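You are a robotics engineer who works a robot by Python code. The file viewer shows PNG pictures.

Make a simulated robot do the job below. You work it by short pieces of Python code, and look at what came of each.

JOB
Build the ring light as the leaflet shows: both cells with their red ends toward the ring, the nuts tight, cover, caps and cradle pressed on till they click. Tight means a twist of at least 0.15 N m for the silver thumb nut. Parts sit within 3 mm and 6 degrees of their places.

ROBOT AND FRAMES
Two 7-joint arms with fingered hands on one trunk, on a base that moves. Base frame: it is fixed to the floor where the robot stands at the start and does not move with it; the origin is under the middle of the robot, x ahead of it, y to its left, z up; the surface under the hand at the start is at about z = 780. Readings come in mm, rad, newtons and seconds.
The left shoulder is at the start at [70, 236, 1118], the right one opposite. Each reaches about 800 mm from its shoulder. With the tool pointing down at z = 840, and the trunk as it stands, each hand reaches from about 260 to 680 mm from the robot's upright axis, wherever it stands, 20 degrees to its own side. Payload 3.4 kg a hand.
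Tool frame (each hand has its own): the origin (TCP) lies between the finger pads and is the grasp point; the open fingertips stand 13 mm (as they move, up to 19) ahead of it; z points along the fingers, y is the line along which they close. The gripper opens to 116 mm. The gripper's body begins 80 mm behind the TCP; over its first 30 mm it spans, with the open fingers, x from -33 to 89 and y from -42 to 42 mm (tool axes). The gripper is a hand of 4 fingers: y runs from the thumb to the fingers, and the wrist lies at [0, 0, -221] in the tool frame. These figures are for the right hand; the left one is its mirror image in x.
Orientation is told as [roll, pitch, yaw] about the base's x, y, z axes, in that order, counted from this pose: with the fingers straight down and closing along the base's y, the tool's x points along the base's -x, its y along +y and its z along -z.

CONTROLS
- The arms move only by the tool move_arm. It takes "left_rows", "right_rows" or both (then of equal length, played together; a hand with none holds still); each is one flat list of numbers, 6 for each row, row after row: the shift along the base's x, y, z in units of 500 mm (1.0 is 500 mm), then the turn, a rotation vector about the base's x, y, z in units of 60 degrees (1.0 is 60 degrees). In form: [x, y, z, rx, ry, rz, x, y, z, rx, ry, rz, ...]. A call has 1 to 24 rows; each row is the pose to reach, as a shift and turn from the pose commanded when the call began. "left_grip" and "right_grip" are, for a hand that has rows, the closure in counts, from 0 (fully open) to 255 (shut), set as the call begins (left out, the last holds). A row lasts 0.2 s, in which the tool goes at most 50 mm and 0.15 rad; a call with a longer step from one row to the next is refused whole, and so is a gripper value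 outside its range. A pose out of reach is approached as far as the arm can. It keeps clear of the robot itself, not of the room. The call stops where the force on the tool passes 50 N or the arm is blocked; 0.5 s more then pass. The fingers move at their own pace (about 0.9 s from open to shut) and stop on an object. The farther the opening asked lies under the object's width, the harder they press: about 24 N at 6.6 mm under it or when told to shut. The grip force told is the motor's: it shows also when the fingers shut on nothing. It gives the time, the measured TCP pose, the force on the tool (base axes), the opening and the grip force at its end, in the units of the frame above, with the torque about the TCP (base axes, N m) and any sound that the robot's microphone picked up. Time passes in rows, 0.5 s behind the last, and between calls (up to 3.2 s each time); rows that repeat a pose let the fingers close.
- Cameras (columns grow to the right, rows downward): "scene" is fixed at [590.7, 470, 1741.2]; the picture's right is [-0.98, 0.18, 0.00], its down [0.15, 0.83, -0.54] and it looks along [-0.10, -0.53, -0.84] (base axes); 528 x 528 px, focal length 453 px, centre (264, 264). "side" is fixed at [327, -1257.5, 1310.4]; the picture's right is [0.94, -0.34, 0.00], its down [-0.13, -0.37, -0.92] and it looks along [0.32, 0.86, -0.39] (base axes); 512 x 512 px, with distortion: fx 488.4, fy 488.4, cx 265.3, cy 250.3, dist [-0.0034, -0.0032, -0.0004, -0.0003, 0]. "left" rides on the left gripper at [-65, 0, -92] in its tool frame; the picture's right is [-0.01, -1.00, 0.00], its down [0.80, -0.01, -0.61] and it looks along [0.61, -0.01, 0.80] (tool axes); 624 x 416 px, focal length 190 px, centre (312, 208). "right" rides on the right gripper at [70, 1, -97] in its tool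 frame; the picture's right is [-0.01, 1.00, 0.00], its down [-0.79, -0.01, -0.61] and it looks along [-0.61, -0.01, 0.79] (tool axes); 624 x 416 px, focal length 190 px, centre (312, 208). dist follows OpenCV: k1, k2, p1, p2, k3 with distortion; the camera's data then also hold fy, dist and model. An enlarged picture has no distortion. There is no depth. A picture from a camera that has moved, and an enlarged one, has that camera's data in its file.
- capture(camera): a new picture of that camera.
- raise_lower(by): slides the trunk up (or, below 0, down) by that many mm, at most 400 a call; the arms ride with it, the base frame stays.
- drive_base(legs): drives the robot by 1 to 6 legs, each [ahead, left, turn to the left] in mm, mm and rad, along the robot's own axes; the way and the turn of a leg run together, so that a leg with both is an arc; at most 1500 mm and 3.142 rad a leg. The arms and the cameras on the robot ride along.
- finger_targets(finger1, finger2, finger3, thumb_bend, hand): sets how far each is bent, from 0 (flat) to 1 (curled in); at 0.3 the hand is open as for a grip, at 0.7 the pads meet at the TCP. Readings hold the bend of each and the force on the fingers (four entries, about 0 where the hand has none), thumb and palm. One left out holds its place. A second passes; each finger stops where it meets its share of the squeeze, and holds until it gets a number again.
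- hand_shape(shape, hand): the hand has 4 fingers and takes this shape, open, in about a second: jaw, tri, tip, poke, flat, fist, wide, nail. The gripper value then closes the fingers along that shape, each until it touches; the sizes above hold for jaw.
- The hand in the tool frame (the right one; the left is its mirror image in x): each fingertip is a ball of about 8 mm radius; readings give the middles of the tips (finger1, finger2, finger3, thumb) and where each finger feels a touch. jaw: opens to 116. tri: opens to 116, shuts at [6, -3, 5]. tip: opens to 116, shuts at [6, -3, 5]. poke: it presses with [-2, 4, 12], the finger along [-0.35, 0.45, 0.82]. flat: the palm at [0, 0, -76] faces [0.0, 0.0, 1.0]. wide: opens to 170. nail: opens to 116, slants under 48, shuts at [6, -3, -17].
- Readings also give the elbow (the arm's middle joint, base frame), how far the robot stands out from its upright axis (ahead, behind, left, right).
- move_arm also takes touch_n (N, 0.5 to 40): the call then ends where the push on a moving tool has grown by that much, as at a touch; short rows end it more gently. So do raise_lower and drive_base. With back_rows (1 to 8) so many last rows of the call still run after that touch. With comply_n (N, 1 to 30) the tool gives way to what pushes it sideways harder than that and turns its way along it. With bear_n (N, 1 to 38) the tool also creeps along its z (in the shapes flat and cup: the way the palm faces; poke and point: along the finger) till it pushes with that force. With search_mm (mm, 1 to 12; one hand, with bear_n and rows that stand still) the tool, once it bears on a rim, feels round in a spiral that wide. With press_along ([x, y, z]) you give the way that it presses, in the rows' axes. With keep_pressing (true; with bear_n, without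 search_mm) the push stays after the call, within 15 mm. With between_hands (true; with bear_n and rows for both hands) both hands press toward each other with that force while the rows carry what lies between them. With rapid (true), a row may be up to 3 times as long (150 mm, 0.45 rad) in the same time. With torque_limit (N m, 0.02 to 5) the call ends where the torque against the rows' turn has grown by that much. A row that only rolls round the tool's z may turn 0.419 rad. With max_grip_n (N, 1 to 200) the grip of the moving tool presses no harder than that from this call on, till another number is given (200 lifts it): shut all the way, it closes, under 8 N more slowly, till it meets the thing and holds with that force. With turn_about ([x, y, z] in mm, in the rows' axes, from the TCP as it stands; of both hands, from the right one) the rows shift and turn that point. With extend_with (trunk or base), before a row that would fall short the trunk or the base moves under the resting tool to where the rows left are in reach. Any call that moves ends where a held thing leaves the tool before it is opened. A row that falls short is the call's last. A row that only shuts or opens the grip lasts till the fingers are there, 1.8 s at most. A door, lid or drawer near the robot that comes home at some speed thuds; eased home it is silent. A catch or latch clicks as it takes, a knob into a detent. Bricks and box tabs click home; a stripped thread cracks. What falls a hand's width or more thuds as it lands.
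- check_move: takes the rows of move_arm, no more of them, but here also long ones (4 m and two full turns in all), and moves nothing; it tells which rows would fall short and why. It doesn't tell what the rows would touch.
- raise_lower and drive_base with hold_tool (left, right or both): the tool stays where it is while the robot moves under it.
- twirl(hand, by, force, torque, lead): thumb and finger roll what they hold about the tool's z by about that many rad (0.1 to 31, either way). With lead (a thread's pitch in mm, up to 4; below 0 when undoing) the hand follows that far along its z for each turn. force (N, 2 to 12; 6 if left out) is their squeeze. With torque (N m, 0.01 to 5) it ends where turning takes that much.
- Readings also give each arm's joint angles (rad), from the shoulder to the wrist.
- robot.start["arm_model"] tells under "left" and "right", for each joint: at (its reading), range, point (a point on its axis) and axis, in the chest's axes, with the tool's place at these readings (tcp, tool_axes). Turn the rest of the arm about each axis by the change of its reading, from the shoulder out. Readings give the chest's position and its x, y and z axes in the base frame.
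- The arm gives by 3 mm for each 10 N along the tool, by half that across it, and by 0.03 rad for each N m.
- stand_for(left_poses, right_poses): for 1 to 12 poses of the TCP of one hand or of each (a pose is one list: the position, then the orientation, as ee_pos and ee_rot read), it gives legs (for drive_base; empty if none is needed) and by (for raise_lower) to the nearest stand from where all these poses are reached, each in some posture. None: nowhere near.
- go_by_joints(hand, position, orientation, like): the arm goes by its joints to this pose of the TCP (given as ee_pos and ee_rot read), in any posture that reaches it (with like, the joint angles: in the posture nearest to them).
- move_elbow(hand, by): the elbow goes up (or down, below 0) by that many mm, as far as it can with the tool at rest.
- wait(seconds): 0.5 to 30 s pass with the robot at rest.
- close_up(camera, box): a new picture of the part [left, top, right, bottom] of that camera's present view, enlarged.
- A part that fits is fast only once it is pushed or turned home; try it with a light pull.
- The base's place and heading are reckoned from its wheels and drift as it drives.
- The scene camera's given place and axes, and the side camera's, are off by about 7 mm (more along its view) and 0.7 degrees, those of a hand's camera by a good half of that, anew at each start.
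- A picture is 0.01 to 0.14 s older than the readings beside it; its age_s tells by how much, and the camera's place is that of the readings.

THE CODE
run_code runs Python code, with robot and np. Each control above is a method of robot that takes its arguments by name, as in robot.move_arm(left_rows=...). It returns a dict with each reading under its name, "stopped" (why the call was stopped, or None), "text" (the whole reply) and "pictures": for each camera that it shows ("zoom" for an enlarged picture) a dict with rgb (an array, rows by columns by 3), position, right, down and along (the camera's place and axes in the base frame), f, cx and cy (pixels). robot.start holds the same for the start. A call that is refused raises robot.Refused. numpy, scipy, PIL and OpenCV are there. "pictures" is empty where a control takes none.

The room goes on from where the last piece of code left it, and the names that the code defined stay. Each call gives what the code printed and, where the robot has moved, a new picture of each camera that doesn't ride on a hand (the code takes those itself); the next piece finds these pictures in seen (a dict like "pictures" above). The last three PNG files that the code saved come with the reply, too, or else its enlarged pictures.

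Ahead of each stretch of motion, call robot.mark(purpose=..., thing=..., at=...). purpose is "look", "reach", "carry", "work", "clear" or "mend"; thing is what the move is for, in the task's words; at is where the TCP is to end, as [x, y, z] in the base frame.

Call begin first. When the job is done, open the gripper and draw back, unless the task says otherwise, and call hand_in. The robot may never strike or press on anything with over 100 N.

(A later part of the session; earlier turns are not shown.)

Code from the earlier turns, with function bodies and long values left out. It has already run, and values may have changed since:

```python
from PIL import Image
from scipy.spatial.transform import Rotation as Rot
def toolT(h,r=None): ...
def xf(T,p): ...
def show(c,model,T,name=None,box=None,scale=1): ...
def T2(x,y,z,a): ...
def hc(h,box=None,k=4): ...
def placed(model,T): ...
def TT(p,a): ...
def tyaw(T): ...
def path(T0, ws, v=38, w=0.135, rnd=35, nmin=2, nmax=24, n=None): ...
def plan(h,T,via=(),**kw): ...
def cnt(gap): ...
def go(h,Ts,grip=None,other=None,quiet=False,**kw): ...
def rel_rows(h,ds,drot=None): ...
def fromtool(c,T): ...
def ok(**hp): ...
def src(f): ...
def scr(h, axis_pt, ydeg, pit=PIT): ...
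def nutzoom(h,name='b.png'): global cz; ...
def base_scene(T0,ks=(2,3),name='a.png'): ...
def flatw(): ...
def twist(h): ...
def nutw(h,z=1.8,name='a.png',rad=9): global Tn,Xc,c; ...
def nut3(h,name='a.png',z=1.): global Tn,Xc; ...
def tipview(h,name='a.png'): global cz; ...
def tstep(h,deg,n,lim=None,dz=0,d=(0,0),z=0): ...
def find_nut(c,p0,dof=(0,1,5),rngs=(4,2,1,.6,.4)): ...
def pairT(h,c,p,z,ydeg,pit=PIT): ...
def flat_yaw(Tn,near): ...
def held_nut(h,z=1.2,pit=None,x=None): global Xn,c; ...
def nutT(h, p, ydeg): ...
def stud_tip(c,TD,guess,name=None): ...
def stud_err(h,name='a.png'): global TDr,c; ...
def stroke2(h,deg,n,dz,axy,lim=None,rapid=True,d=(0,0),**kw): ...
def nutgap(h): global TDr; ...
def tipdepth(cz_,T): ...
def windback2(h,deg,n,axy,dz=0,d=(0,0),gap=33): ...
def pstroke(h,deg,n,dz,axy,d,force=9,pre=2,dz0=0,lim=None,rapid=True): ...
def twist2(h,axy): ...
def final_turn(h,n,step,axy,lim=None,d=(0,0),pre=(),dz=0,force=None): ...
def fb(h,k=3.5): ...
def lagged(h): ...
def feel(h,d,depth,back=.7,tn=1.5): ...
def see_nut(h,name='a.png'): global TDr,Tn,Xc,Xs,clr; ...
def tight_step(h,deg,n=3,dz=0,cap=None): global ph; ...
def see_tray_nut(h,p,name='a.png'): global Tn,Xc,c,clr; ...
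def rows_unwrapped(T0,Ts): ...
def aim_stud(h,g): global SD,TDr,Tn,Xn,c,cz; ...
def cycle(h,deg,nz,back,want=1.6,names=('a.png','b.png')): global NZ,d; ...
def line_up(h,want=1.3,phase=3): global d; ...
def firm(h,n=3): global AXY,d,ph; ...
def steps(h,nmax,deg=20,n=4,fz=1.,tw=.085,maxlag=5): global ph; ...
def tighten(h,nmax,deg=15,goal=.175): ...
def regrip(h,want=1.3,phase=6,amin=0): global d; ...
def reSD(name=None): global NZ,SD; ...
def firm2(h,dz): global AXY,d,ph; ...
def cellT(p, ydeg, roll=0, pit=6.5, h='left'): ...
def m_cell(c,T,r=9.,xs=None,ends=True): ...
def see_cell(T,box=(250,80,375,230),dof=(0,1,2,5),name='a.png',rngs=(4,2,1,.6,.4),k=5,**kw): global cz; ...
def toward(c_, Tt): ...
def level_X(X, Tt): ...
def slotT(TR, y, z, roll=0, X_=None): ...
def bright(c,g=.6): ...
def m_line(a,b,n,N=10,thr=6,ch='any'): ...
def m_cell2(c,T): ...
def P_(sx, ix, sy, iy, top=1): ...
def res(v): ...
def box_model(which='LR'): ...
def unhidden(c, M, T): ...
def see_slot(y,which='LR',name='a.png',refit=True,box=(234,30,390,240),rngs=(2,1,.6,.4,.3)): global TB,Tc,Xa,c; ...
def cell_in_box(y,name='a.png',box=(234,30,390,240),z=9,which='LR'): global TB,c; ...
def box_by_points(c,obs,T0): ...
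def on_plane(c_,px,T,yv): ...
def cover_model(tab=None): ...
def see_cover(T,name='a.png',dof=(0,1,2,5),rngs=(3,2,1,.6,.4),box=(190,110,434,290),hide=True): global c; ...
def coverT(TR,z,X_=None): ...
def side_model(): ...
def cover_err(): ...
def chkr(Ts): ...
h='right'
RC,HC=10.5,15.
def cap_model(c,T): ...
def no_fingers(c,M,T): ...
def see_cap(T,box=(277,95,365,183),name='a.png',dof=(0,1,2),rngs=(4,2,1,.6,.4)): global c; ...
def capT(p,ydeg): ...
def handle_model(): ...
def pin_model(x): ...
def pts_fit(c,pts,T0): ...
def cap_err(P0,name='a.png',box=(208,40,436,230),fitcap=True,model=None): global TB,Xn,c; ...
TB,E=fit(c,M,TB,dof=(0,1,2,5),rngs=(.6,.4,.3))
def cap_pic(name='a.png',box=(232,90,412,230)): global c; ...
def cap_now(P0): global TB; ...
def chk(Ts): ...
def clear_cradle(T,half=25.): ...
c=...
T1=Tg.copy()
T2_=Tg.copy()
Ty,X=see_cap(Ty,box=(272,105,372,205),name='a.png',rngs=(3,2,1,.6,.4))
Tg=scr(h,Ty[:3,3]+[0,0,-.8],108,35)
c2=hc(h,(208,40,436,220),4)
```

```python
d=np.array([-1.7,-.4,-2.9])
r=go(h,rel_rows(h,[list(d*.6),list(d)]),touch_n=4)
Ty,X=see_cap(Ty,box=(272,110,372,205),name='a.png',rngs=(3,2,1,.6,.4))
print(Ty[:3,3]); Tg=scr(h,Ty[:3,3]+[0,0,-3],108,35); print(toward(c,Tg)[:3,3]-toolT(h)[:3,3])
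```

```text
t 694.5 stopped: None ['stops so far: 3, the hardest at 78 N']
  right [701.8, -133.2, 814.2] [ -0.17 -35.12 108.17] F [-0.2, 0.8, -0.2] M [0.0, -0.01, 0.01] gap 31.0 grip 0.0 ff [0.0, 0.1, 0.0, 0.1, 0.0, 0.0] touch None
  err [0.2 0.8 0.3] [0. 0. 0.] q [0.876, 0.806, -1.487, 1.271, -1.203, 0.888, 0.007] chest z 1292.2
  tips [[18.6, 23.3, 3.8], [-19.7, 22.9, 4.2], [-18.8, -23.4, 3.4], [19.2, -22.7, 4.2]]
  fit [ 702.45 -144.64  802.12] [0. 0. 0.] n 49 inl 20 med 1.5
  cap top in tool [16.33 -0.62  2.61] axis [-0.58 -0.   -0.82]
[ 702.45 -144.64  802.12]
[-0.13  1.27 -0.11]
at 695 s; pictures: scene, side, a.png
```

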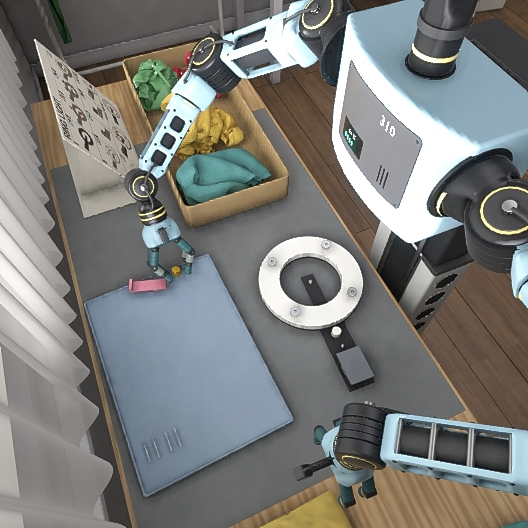

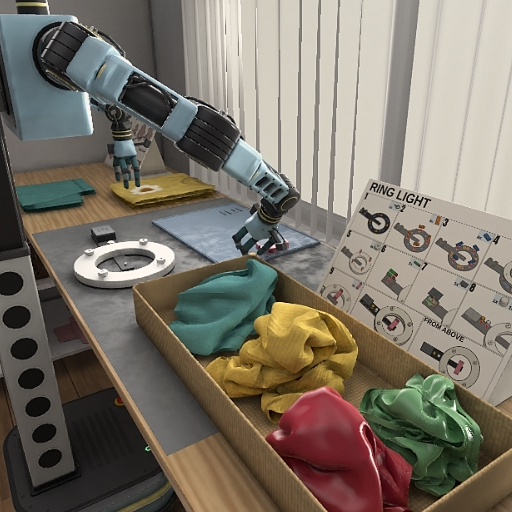

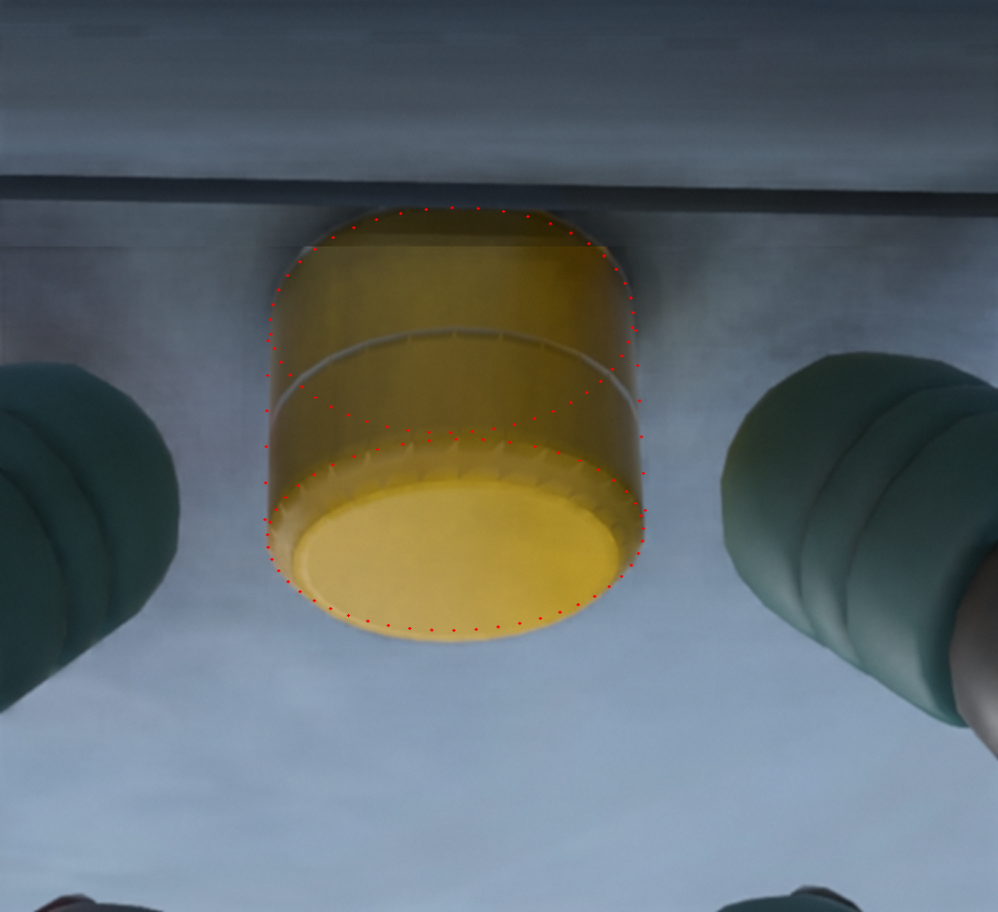

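```python
d=[-.2,.8,0]
r=go(h,rel_rows(h,[d,d,d,d]),grip=cnt(11),max_grip_n=8)
Ty2,X=see_cap(Ty,box=(272,110,372,205),name='a.png',rngs=(3,2,1,.6,.4))
print(Ty2[:3,3])
```

```text
t 696.3 stopped: None ['stops so far: 3, the hardest at 78 N']
  right [700.2, -131.8, 814.8] [ -0.17 -35.12 108.17] F [0.6, -0.7, 0.0] M [0.0, 0.01, 0.03] gap 15.1 grip 7.8 ff [7.7, 0.1, 0.1, 0.0, 7.6, 0.2] touch [[18.5, 10.9, 4.1], None, None, [18.9, -10.4, 3.8]]
  err [ 1.4 -0.6 -0.6] [0. 0. 0.] q [0.876, 0.806, -1.487, 1.274, -1.204, 0.887, 0.009] chest z 1292.2
  tips [[18.2, 16.7, 4.5], [-19.6, 6.0, 1.1], [-18.8, -7.2, 1.0], [18.9, -15.1, 4.8]]
  fit [ 702.53 -144.55  801.73] [0. 0. 0.] n 31 inl 21 med 0.37
  cap top in tool [17.26 -0.07  3.1 ] axis [-0.57 -0.   -0.82]
[ 702.53 -144.55  801.73]
at 696 s; pictures: scene, side, a.png
```

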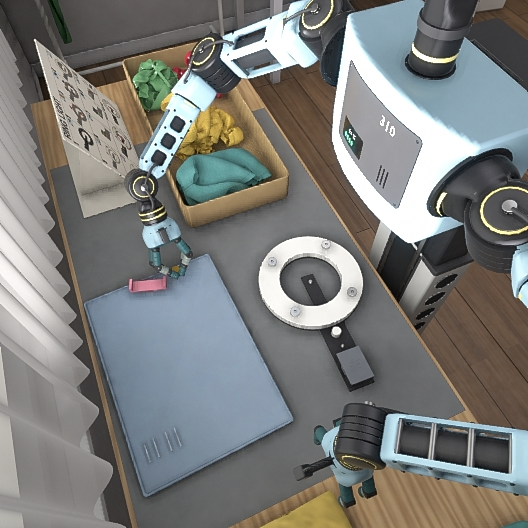

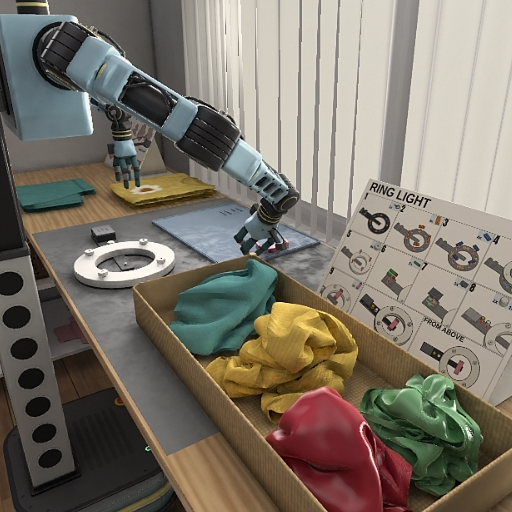

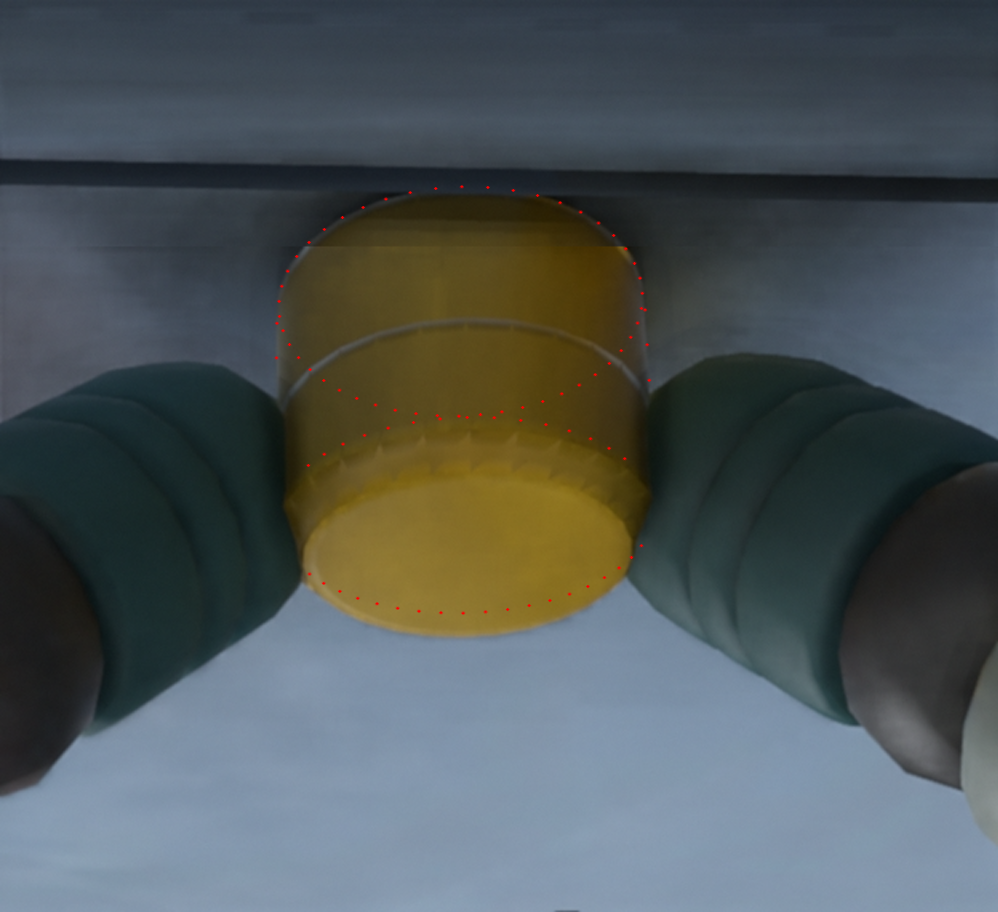

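```python
Xn=X.copy(); PINP=np.array([177.5,-.2,0]); print(TB[:3,3],np.degrees(tyaw(TB)))
top=xf(TB,PINP+[0,0,HC+22]); Th=capT(top,99.6); print(Th[:3,3],np.degrees(Rot.from_matrix(Th[:3,:3]@TT([0,0,0],0)[:3,:3].T).as_euler('xyz')))
T0=toolT(h); V1=T0.copy(); V1[2,3]+=42; V2=Th.copy(); V2[2,3]+=20; V2[:2,3]+=[25,-8]
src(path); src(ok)
```

```text
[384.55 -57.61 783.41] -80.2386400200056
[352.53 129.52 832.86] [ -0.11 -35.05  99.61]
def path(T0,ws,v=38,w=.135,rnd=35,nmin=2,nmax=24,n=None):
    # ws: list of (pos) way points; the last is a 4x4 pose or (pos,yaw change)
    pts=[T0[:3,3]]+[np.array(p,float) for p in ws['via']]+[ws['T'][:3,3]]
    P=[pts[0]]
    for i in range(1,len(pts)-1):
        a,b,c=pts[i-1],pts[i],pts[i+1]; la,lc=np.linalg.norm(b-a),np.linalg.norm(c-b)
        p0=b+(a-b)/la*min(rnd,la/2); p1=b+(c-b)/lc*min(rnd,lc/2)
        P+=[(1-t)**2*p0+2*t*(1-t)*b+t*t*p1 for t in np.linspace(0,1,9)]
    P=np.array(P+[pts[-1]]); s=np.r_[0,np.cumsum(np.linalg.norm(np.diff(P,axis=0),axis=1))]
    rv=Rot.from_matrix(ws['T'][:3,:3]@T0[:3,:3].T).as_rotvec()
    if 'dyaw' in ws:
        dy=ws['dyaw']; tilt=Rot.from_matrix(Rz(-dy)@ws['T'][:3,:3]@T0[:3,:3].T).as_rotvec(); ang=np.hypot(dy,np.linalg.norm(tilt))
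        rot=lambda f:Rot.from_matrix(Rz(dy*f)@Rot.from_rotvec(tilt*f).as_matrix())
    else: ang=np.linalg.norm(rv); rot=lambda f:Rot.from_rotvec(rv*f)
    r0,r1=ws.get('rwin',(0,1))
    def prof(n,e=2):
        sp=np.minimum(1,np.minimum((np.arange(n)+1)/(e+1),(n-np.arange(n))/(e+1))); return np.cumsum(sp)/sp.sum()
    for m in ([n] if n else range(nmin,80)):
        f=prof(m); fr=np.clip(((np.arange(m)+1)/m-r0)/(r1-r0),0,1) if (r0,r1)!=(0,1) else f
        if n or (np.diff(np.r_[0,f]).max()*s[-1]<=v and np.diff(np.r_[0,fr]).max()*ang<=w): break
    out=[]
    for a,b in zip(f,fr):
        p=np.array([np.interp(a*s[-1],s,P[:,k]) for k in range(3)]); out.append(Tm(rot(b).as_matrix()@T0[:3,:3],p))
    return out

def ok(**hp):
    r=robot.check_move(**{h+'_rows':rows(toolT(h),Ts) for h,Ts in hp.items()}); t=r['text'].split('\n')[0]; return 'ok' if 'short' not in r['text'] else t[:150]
at 696 s; pictures: none, as the robot has not moved
```

```python
Ts=plan(h,Th,via=[V1[:3,3],V2[:3,3]],v=36,rwin=(.15,.8))
print(len(Ts),ok(right=Ts)); 
print(np.round([xf(T@Xn,np.array([0,0,-HC])) for T in Ts]))
if ok(right=Ts)=='ok':
    robot.mark(purpose='carry',thing='yellow cap',at=[float(v) for v in capT(xf(TB,PINP+[0,0,HC]),99.6)[:3,3]])
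    r=go(h,Ts)
    e=cap_err(PINP)
```

```text
16 ok
[[ 704. -143.  799.]
 [ 701. -141.  820.]
 [ 676. -121.  829.]
 [ 649. -101.  829.]
 [ 622.  -80.  828.]
 [ 596.  -59.  828.]
 [ 569.  -38.  828.]
 [ 542.  -17.  827.]
 [ 515.    3.  827.]
 [ 489.   24.  827.]
 [ 462.   45.  826.]
 [ 435.   66.  826.]
 [ 408.   87.  826.]
 [ 381.  106.  822.]
 [ 363.  115.  812.]
 [ 355.  117.  805.]]
t 700.0 stopped: None ['stops so far: 3, the hardest at 78 N']
  right [351.0, 129.8, 835.9] [  0.   -35.07  99.41] F [0.1, -0.8, -0.3] M [0.03, 0.0, -0.02] gap 15.0 grip 7.9 ff [7.6, 0.1, 0.1, 0.0, 7.7, 0.0] touch [[19.1, 10.9, 3.5], None, None, [19.0, -10.6, 4.6]]
  err [ 1.53 -0.28 -3.04] [-0.   -0.1   0.13] q [0.51, 0.253, -1.742, 1.871, -2.833, 0.937, 1.833] chest z 1293.6
  tips [[18.2, 16.7, 4.5], [-19.6, 6.0, 1.1], [-18.8, -7.2, 1.0], [18.9, -15.1, 4.8]]
  fit [350.57 110.73 826.02] [0. 0. 0.] n 36 inl 19 med 0.86
  cap top in tool [18.94 -0.09 -2.26] axis [-0.57  0.   -0.82]
  fit [384.37 -56.98 783.5 ] [ 0.    0.   99.92] n 37 inl 32 med 0.2
  cap bottom - pin foot (ring axes) [-3.37  4.74 25.77] tilt [0.13 0.04] in tool [17.4   0.04  0.96]
at 700 s; pictures: scene, side, a.png
```

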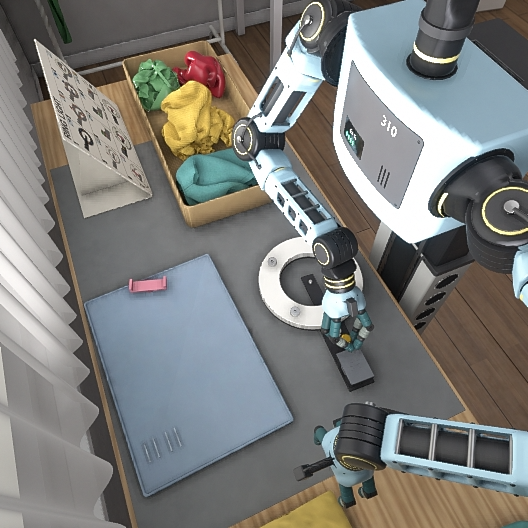

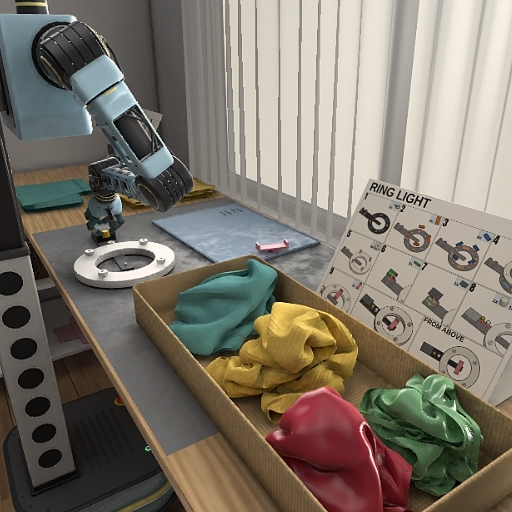

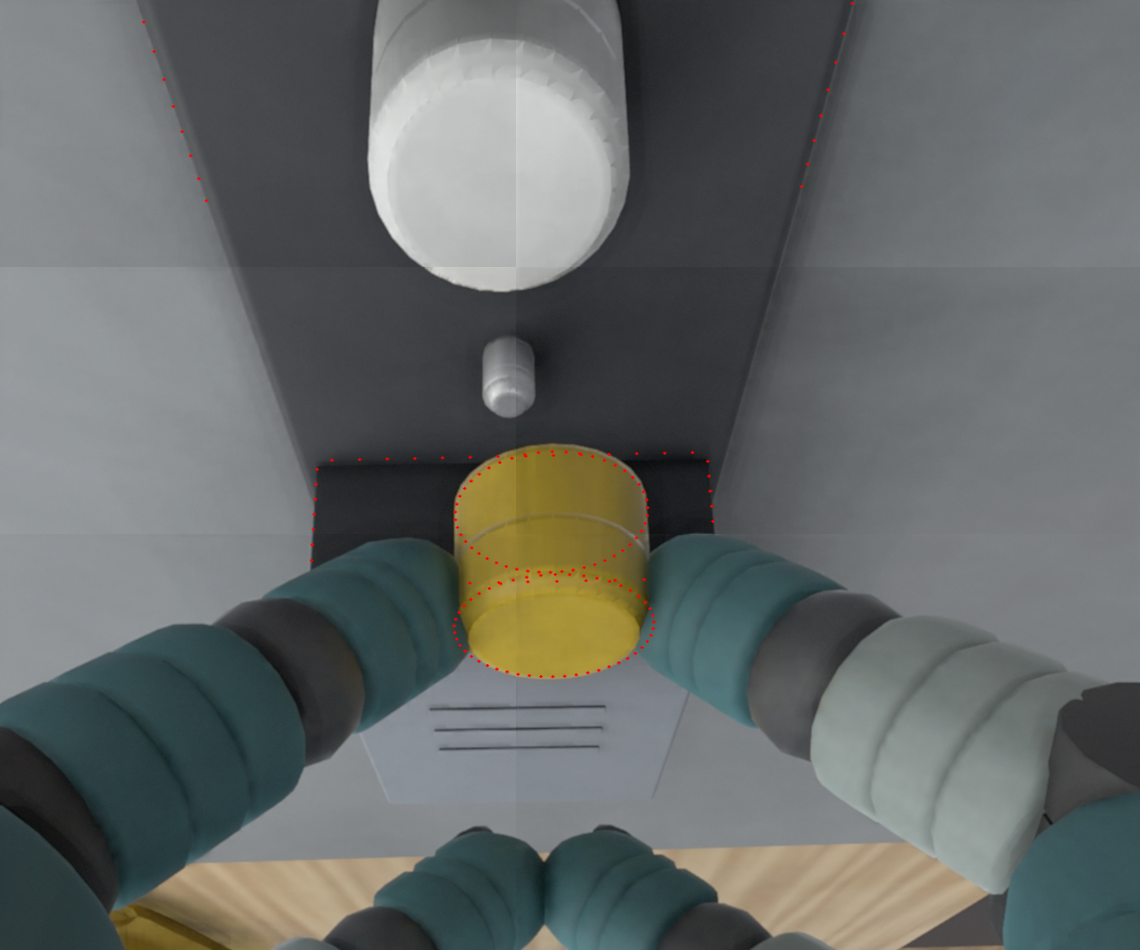

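```python
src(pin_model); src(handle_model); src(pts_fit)
c=bright(hc(h,(284,96,354,182),6),.7)
show(c,placed(pin_model(177.5),TB)+placed(cap_model(c,fromtool(c,Xn))[:2],fromtool(c,Xn)),np.eye(4),'a.png',scale=2.2)
Image.fromarray(c['rgb']).resize((c['rgb'].shape[1]*2,c['rgb'].shape[0]*2),Image.LANCZOS).save('b.png'); print(c['rgb'].shape)
```

```text
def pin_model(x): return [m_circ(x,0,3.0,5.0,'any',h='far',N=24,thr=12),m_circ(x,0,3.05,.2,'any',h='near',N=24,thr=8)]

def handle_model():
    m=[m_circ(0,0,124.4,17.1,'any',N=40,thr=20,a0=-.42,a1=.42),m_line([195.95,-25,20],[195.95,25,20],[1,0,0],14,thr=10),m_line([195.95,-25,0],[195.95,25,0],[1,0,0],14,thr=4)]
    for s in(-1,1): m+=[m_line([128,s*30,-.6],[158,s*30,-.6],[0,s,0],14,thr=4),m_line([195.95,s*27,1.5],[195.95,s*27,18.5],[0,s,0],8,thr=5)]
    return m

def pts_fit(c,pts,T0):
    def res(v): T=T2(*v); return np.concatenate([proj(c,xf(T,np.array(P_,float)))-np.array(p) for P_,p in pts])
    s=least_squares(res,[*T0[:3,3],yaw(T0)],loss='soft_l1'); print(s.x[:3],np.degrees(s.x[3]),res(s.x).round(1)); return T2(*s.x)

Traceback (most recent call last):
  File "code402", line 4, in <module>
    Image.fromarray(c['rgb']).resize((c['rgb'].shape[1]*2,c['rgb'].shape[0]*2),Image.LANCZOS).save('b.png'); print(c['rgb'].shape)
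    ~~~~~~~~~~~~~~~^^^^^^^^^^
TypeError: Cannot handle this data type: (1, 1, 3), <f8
at 700 s; pictures: a.png
```

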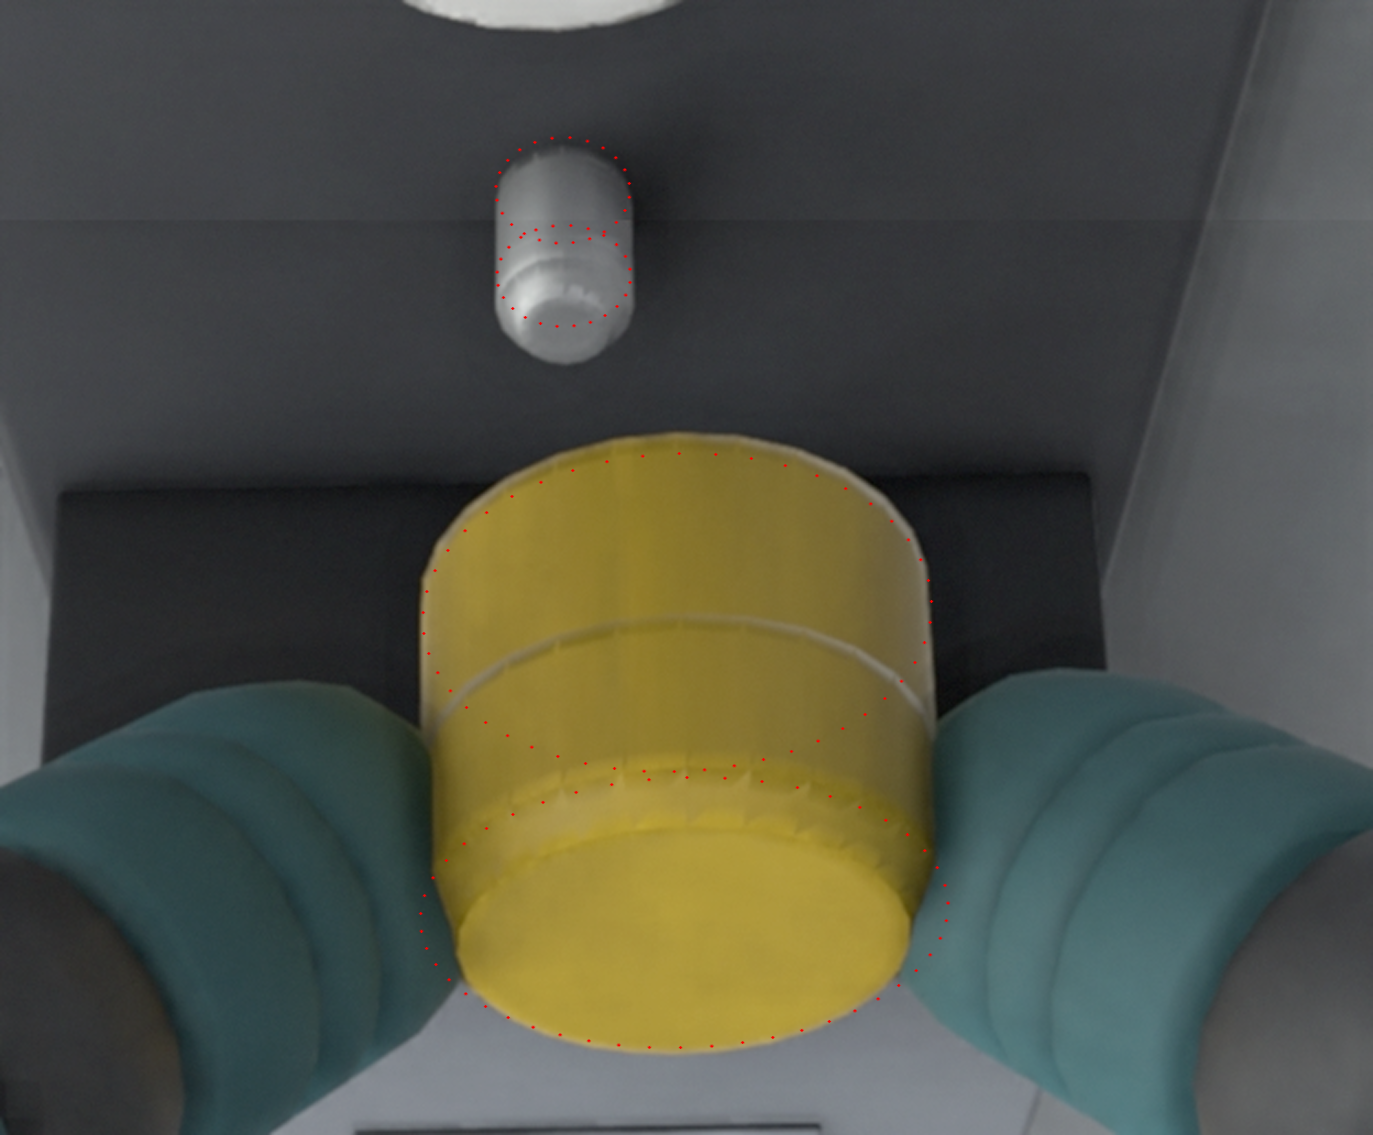

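```python
c3=hc(h,(272,110,372,205),6); show(c3,cap_model(c3,fromtool(c3,X)),fromtool(c3,X),'a.png',scale=1.6); print(X[:3,3])
```

```text
[17.26 -0.07  3.1 ]
at 700 s; pictures: a.png
```

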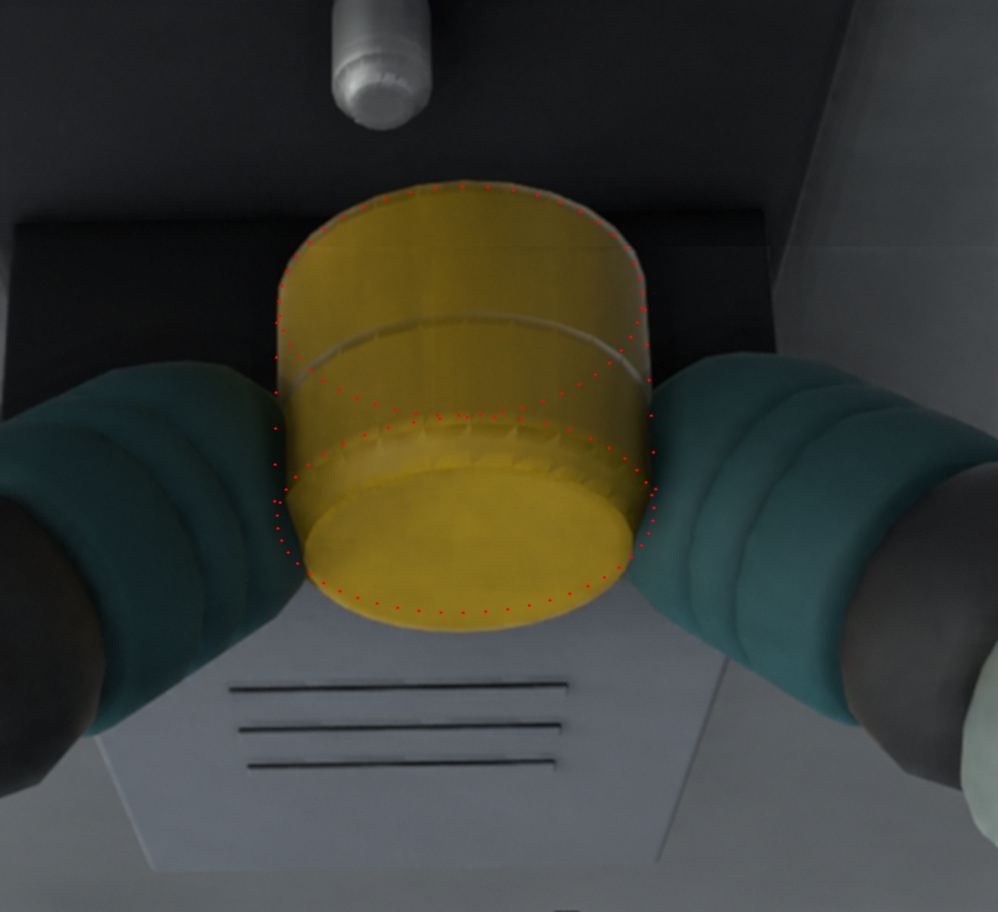

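```python
Xn=X.copy(); Xn[0,3]+=.2; PINP=np.array([177.8,-.25,0])
e=cap_err(PINP,name=None,fitcap=False)
d=TB[:3,:3]@(np.array([0,0,10.5])-e); print(d)
r=go(h,rel_rows(h,[list(d*[.7,.7,.4]),list(d*[1,1,.8]),list(d)]))
e=cap_err(PINP,fitcap=False)
```

```text
fit [383.28 -56.   783.53] [ 0.    0.   99.57] n 37 inl 35 med 0.26
  cap bottom - pin foot (ring axes) [-3.67  4.84 23.95] tilt [0.13 0.04] in tool [17.46 -0.07  3.1 ]
[  4.16   4.42 -13.45]
t 700.9 stopped: None ['stops so far: 3, the hardest at 78 N']
  right [357.6, 133.2, 820.6] [  0.06 -35.07  99.52] F [-0.4, 0.6, 0.5] M [0.01, 0.04, 0.03] gap 15.0 grip 8.0 ff [7.6, 0.0, 0.0, 0.1, 7.7, 0.1] touch [[19.3, 11.5, 3.9], None, None, [19.0, -10.6, 4.1]]
  err [-2.44  1.02  1.85] [ 0.01 -0.05 -0.15] q [0.506, 0.236, -1.74, 1.803, -2.817, 0.888, 1.81] chest z 1293.6
  tips [[18.2, 16.7, 4.5], [-19.6, 6.0, 1.1], [-18.8, -7.2, 1.0], [18.9, -15.1, 4.8]]
  fit [383.66 -54.11 783.71] [ 0.    0.   99.75] n 35 inl 26 med 0.18
  cap bottom - pin foot (ring axes) [ 0.33 -2.1   9.  ] tilt [ 0.16 -0.03] in tool [17.46 -0.07  3.1 ]
at 701 s; pictures: scene, side, a.png
```

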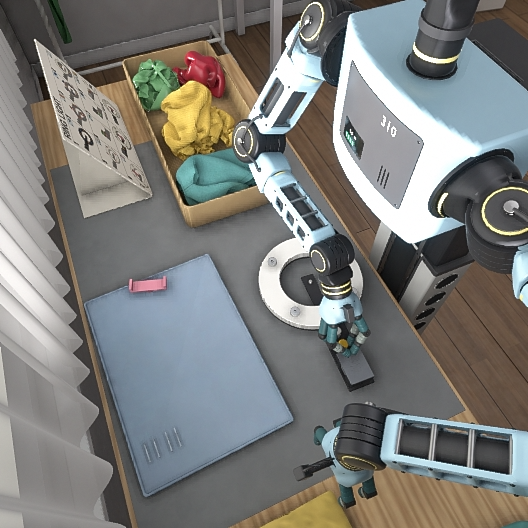

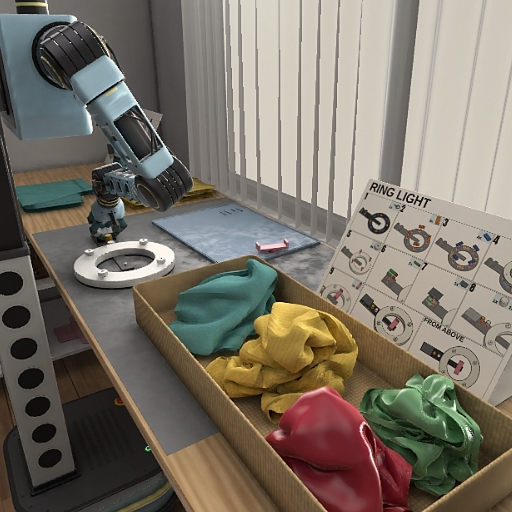

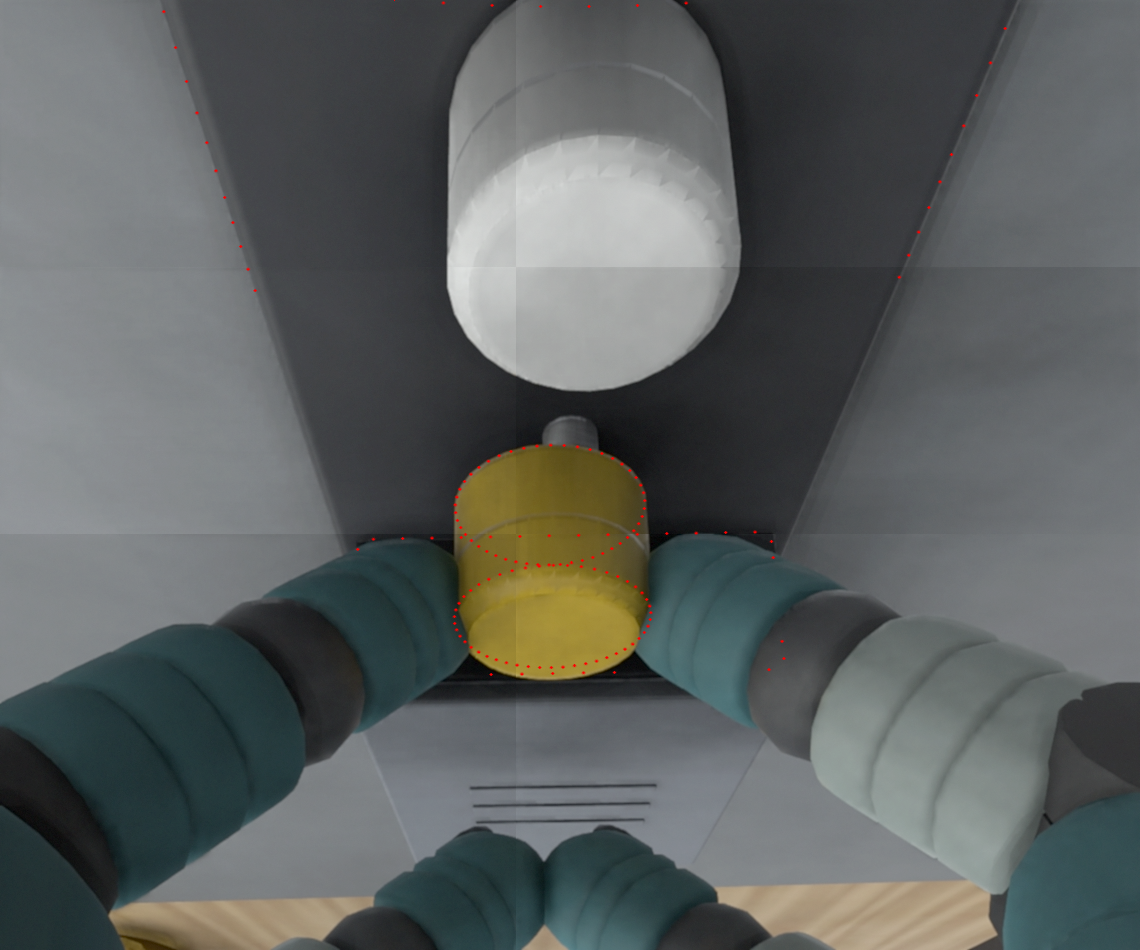

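```python
c=bright(hc(h,(284,96,354,182),6),.7)
show(c,placed(pin_model(177.8),TB)+placed(cap_model(c,fromtool(c,Xn))[:2],fromtool(c,Xn)),np.eye(4),'b.png',scale=1.8)
d=TB[:3,:3]@(np.array([0,0,8.5])-e)*[.85,.85,1]; print(d)
r=go(h,rel_rows(h,[list(d*.6),list(d)]))
e=cap_err(PINP,fitcap=False,name=None)
c=bright(hc(h,(284,96,354,182),6),.7)
show(c,placed(pin_model(177.8),TB)+placed(cap_model(c,fromtool(c,Xn))[:2],fromtool(c,Xn)),np.eye(4),'a.png',scale=1.8)
```

```text
[-1.72 -0.58 -0.5 ]
t 701.6 stopped: None ['stops so far: 3, the hardest at 78 N']
  right [355.8, 133.6, 819.6] [  0.   -35.07  99.52] F [0.6, -0.1, 0.4] M [0.05, 0.0, 0.01] gap 15.0 grip 8.1 ff [7.5, 0.0, 0.1, 0.1, 7.7, 0.0] touch [[19.2, 11.6, 4.0], None, None, [19.0, -10.5, 4.5]]
  err [ 0.08 -0.98  0.5 ] [-0.01  0.05  0.03] q [0.501, 0.237, -1.742, 1.803, -2.824, 0.89, 1.813] chest z 1293.6
  tips [[18.2, 16.7, 4.5], [-19.6, 6.0, 1.1], [-18.8, -7.2, 1.0], [18.9, -15.1, 4.8]]
  fit [384.95 -57.18 783.29] [ 0.    0.   99.84] n 29 inl 28 med 0.07
  cap bottom - pin foot (ring axes) [ 1.64 -0.28  8.35] tilt [ 0.17 -0.05] in tool [17.46 -0.07  3.1 ]
at 702 s; pictures: scene, side, b.png, a.png
```

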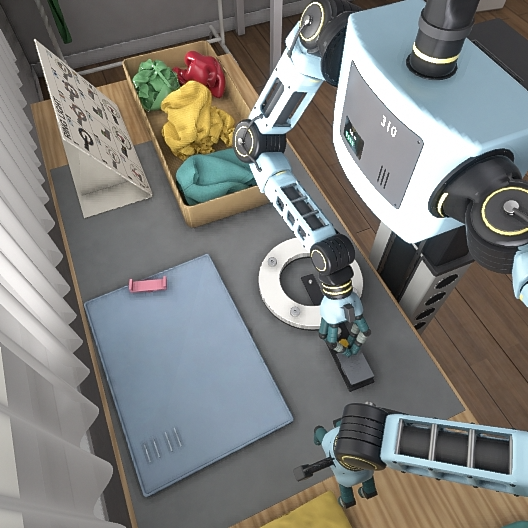

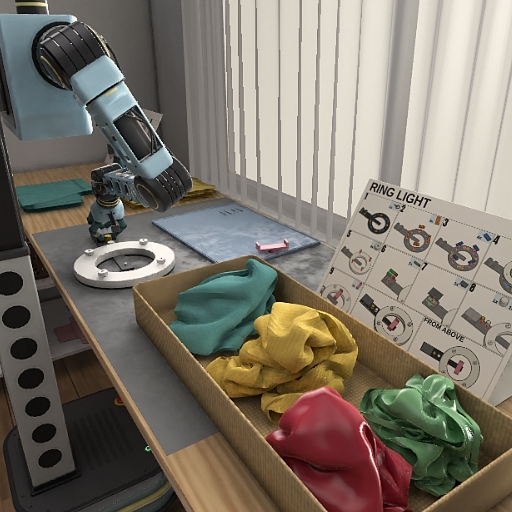

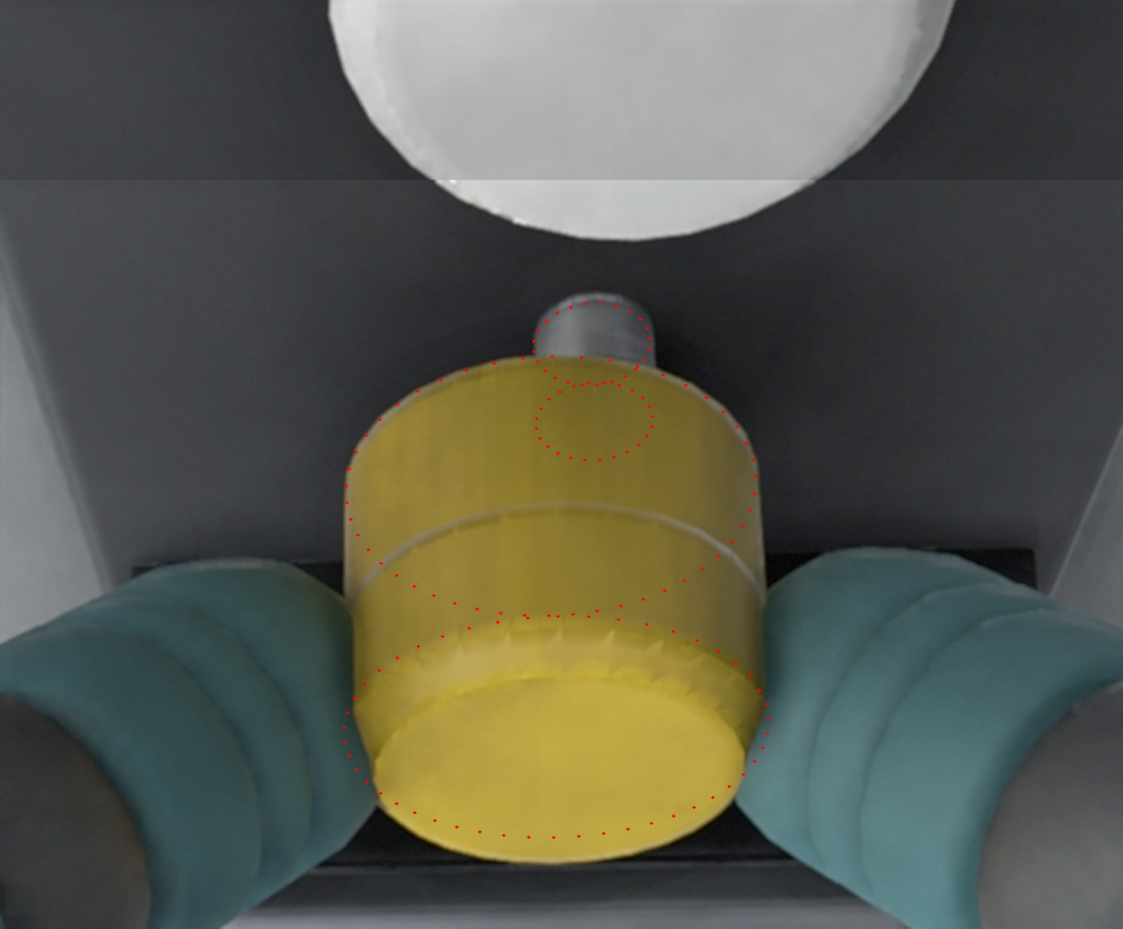

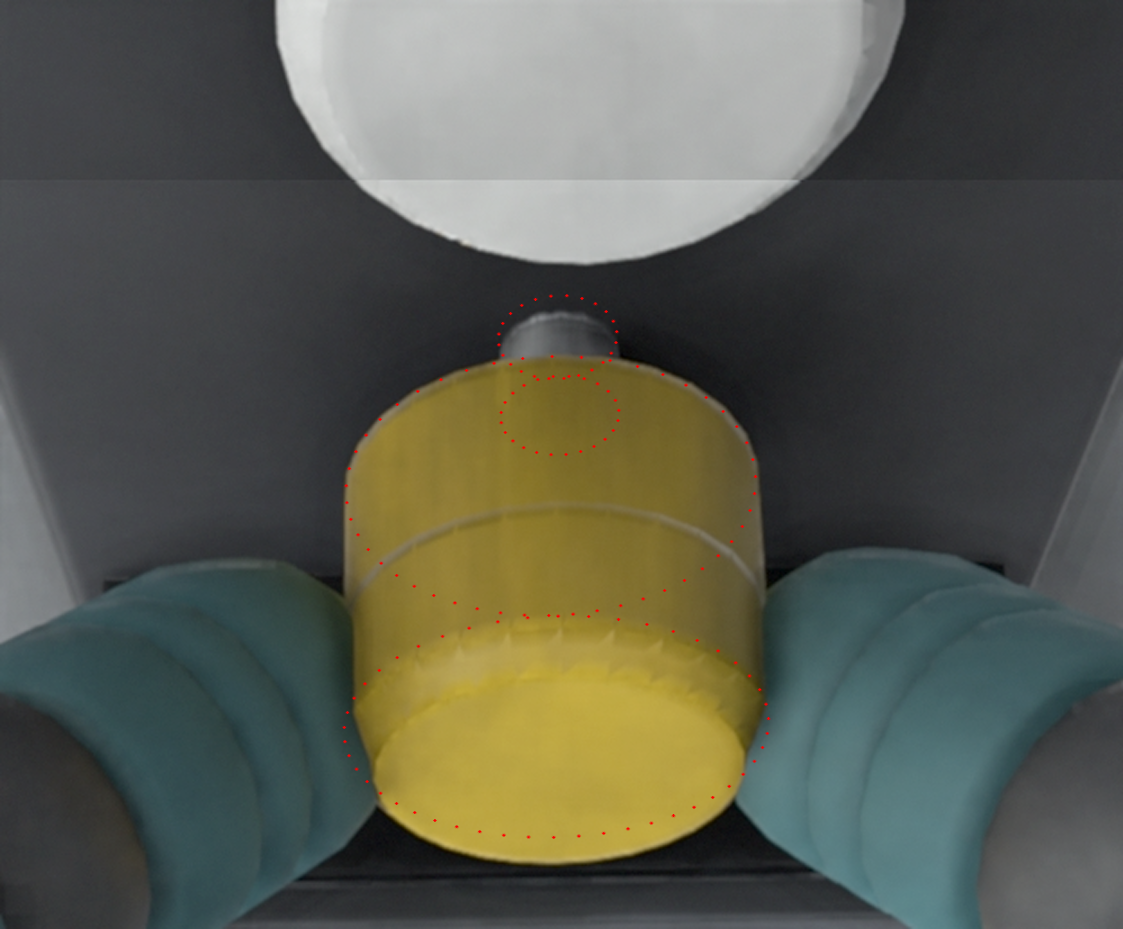

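```python
robot.mark(purpose='work',thing='yellow cap',at=[float(v) for v in toolT(h)[:3,3]-[0,0,8.3]])
z0=toolT(h)[2,3]; dxy=TB[:3,:3]@np.array([-.5,.25,0])
r=go(h,rel_rows(h,[list(dxy+[0,0,-z]) for z in(1.2,2.7,4.2,5.7,7.2)]),touch_n=3.5)
print('down',z0-toolT(h)[2,3])
e=cap_err(PINP,fitcap=False)
```

```text
t 703.5 stopped: stopped in row 5 (right hand): the force on the tool changed by as much as was asked; the commanded pose now lies on the row's line, as far along as the tool got ['stops so far: 3, the hardest at 78 N']
  right [354.9, 131.5, 814.6] [  0.17 -34.89  99.35] F [-0.8, -2.0, 2.4] M [-0.07, 0.0, -0.03] gap 14.7 grip 8.4 ff [8.3, 0.1, 0.0, 0.1, 6.8, 0.0] touch [[18.9, 11.5, 3.7], None, None, [18.5, -8.9, 3.9]]
  err [ 0.74  1.56 -2.2 ] [ 0.19 -0.11  0.07] q [0.494, 0.239, -1.742, 1.785, -2.826, 0.873, 1.806] chest z 1293.6
  tips [[18.8, 16.8, 4.8], [-19.6, 6.0, 1.1], [-18.8, -7.2, 1.0], [18.9, -15.1, 4.8]]
down 5.0
  fit [384.75 -56.66 783.15] [ 0.    0.   99.86] n 53 inl 39 med 0.33
  cap bottom - pin foot (ring axes) [-0.36 -0.49  2.47] tilt [0.2  0.09] in tool [17.46 -0.07  3.1 ]
at 704 s; pictures: scene, side, a.png
```

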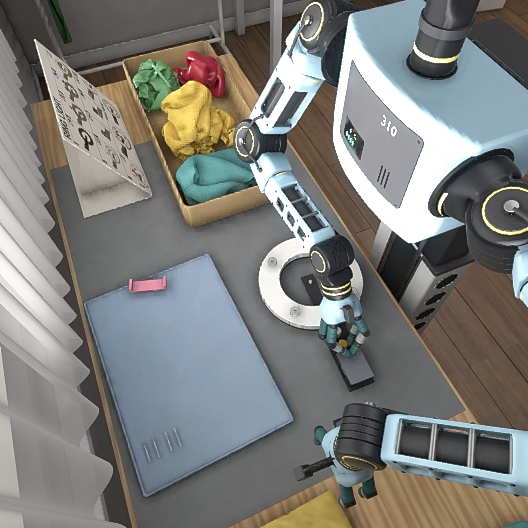

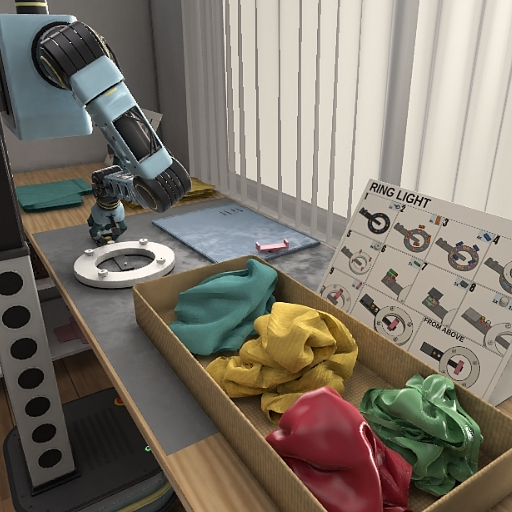

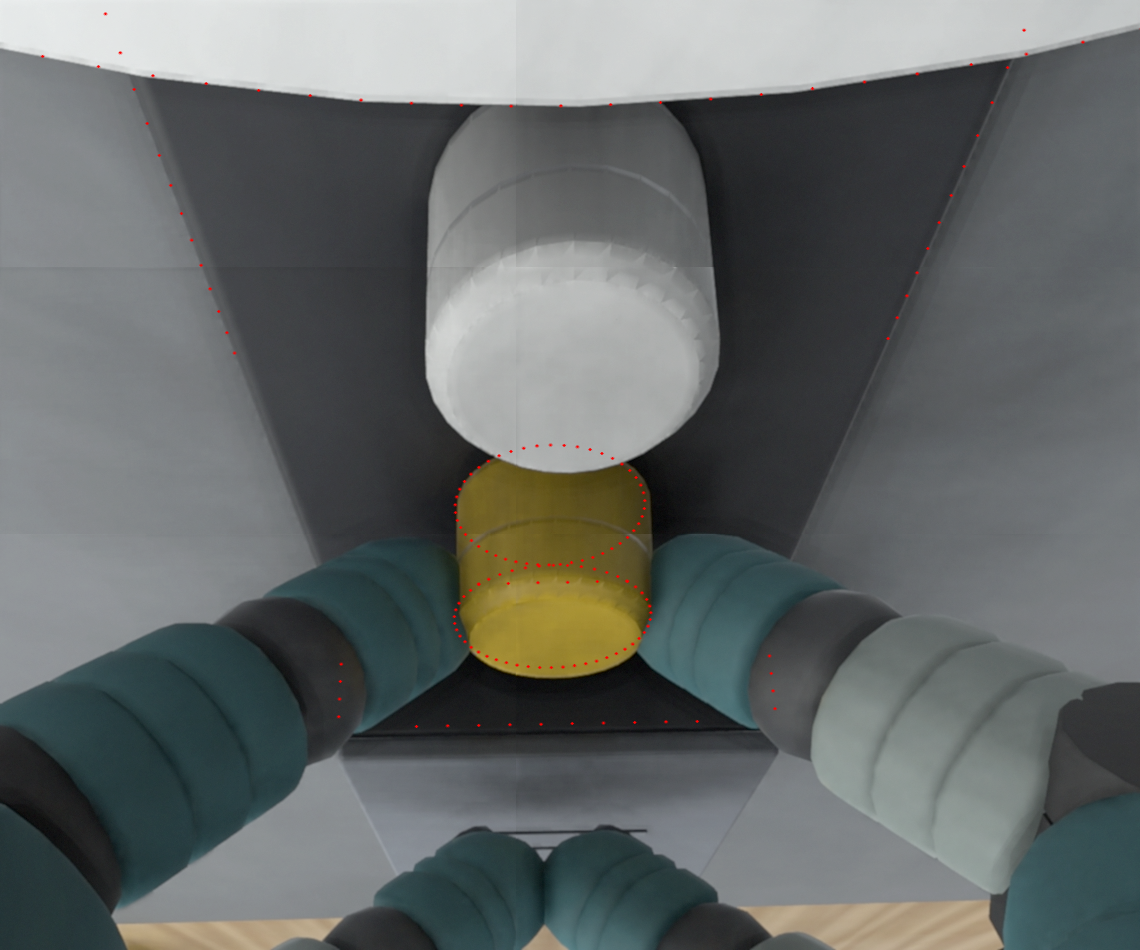

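```python
z0=toolT(h)[2,3]
r=go(h,rel_rows(h,[[0,-.2,-z] for z in(0.2,1.2,2.4,3.6,4.8)]),touch_n=8,grip=cnt(9),max_grip_n=13)
print('down',z0-toolT(h)[2,3]); print(r['text'][:300])
e=cap_err(PINP,fitcap=False)
```

```text
t 704.8 stopped: None ['stops so far: 3, the hardest at 78 N']
  right [355.9, 132.4, 810.9] [  0.17 -34.89  99.35] F [-1.7, -2.0, 8.6] M [-0.15, 0.03, 0.0] gap 15.0 grip 12.6 ff [14.4, 0.1, 0.1, 0.0, 12.9, 0.1] touch [[18.8, 12.0, 4.1], None, None, [19.1, -9.5, 4.2]]
  err [-1.  -1.1 -1.1] [0. 0. 0.] q [0.492, 0.236, -1.742, 1.775, -2.824, 0.867, 1.803] chest z 1291.9
  tips [[19.5, 17.1, 3.8], [-19.6, 6.2, 1.0], [-19.6, -6.3, 0.8], [18.7, -14.6, 4.1]]
down 3.7000000000000455
t: 704.8
left_ee_pos: [448.4, 368.3, 900.4]
left_ee_rot: [0.001, -0.005, 0.168]
left_contact_force: [-0.5, -0.4, 0.3]
left_moment: [0.02, 0.0, -0.02]
left_finger_gap: 84.7
left_gripper_force: 0.1
left_shape: tip
left_bend: [0.41, 0.41, 0.41, 0.41]
left_finger forces: [0.0, 0.0, 0.0, 0.0, 0.1, 0.1]
l
  fit [384.88 -55.8  782.86] [  0.     0.   100.15] n 50 inl 34 med 0.49
  cap bottom - pin foot (ring axes) [-0.93 -1.35  2.12] tilt [ 0.16 -0.01] in tool [17.46 -0.07  3.1 ]
at 705 s; pictures: scene, side, a.png
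```

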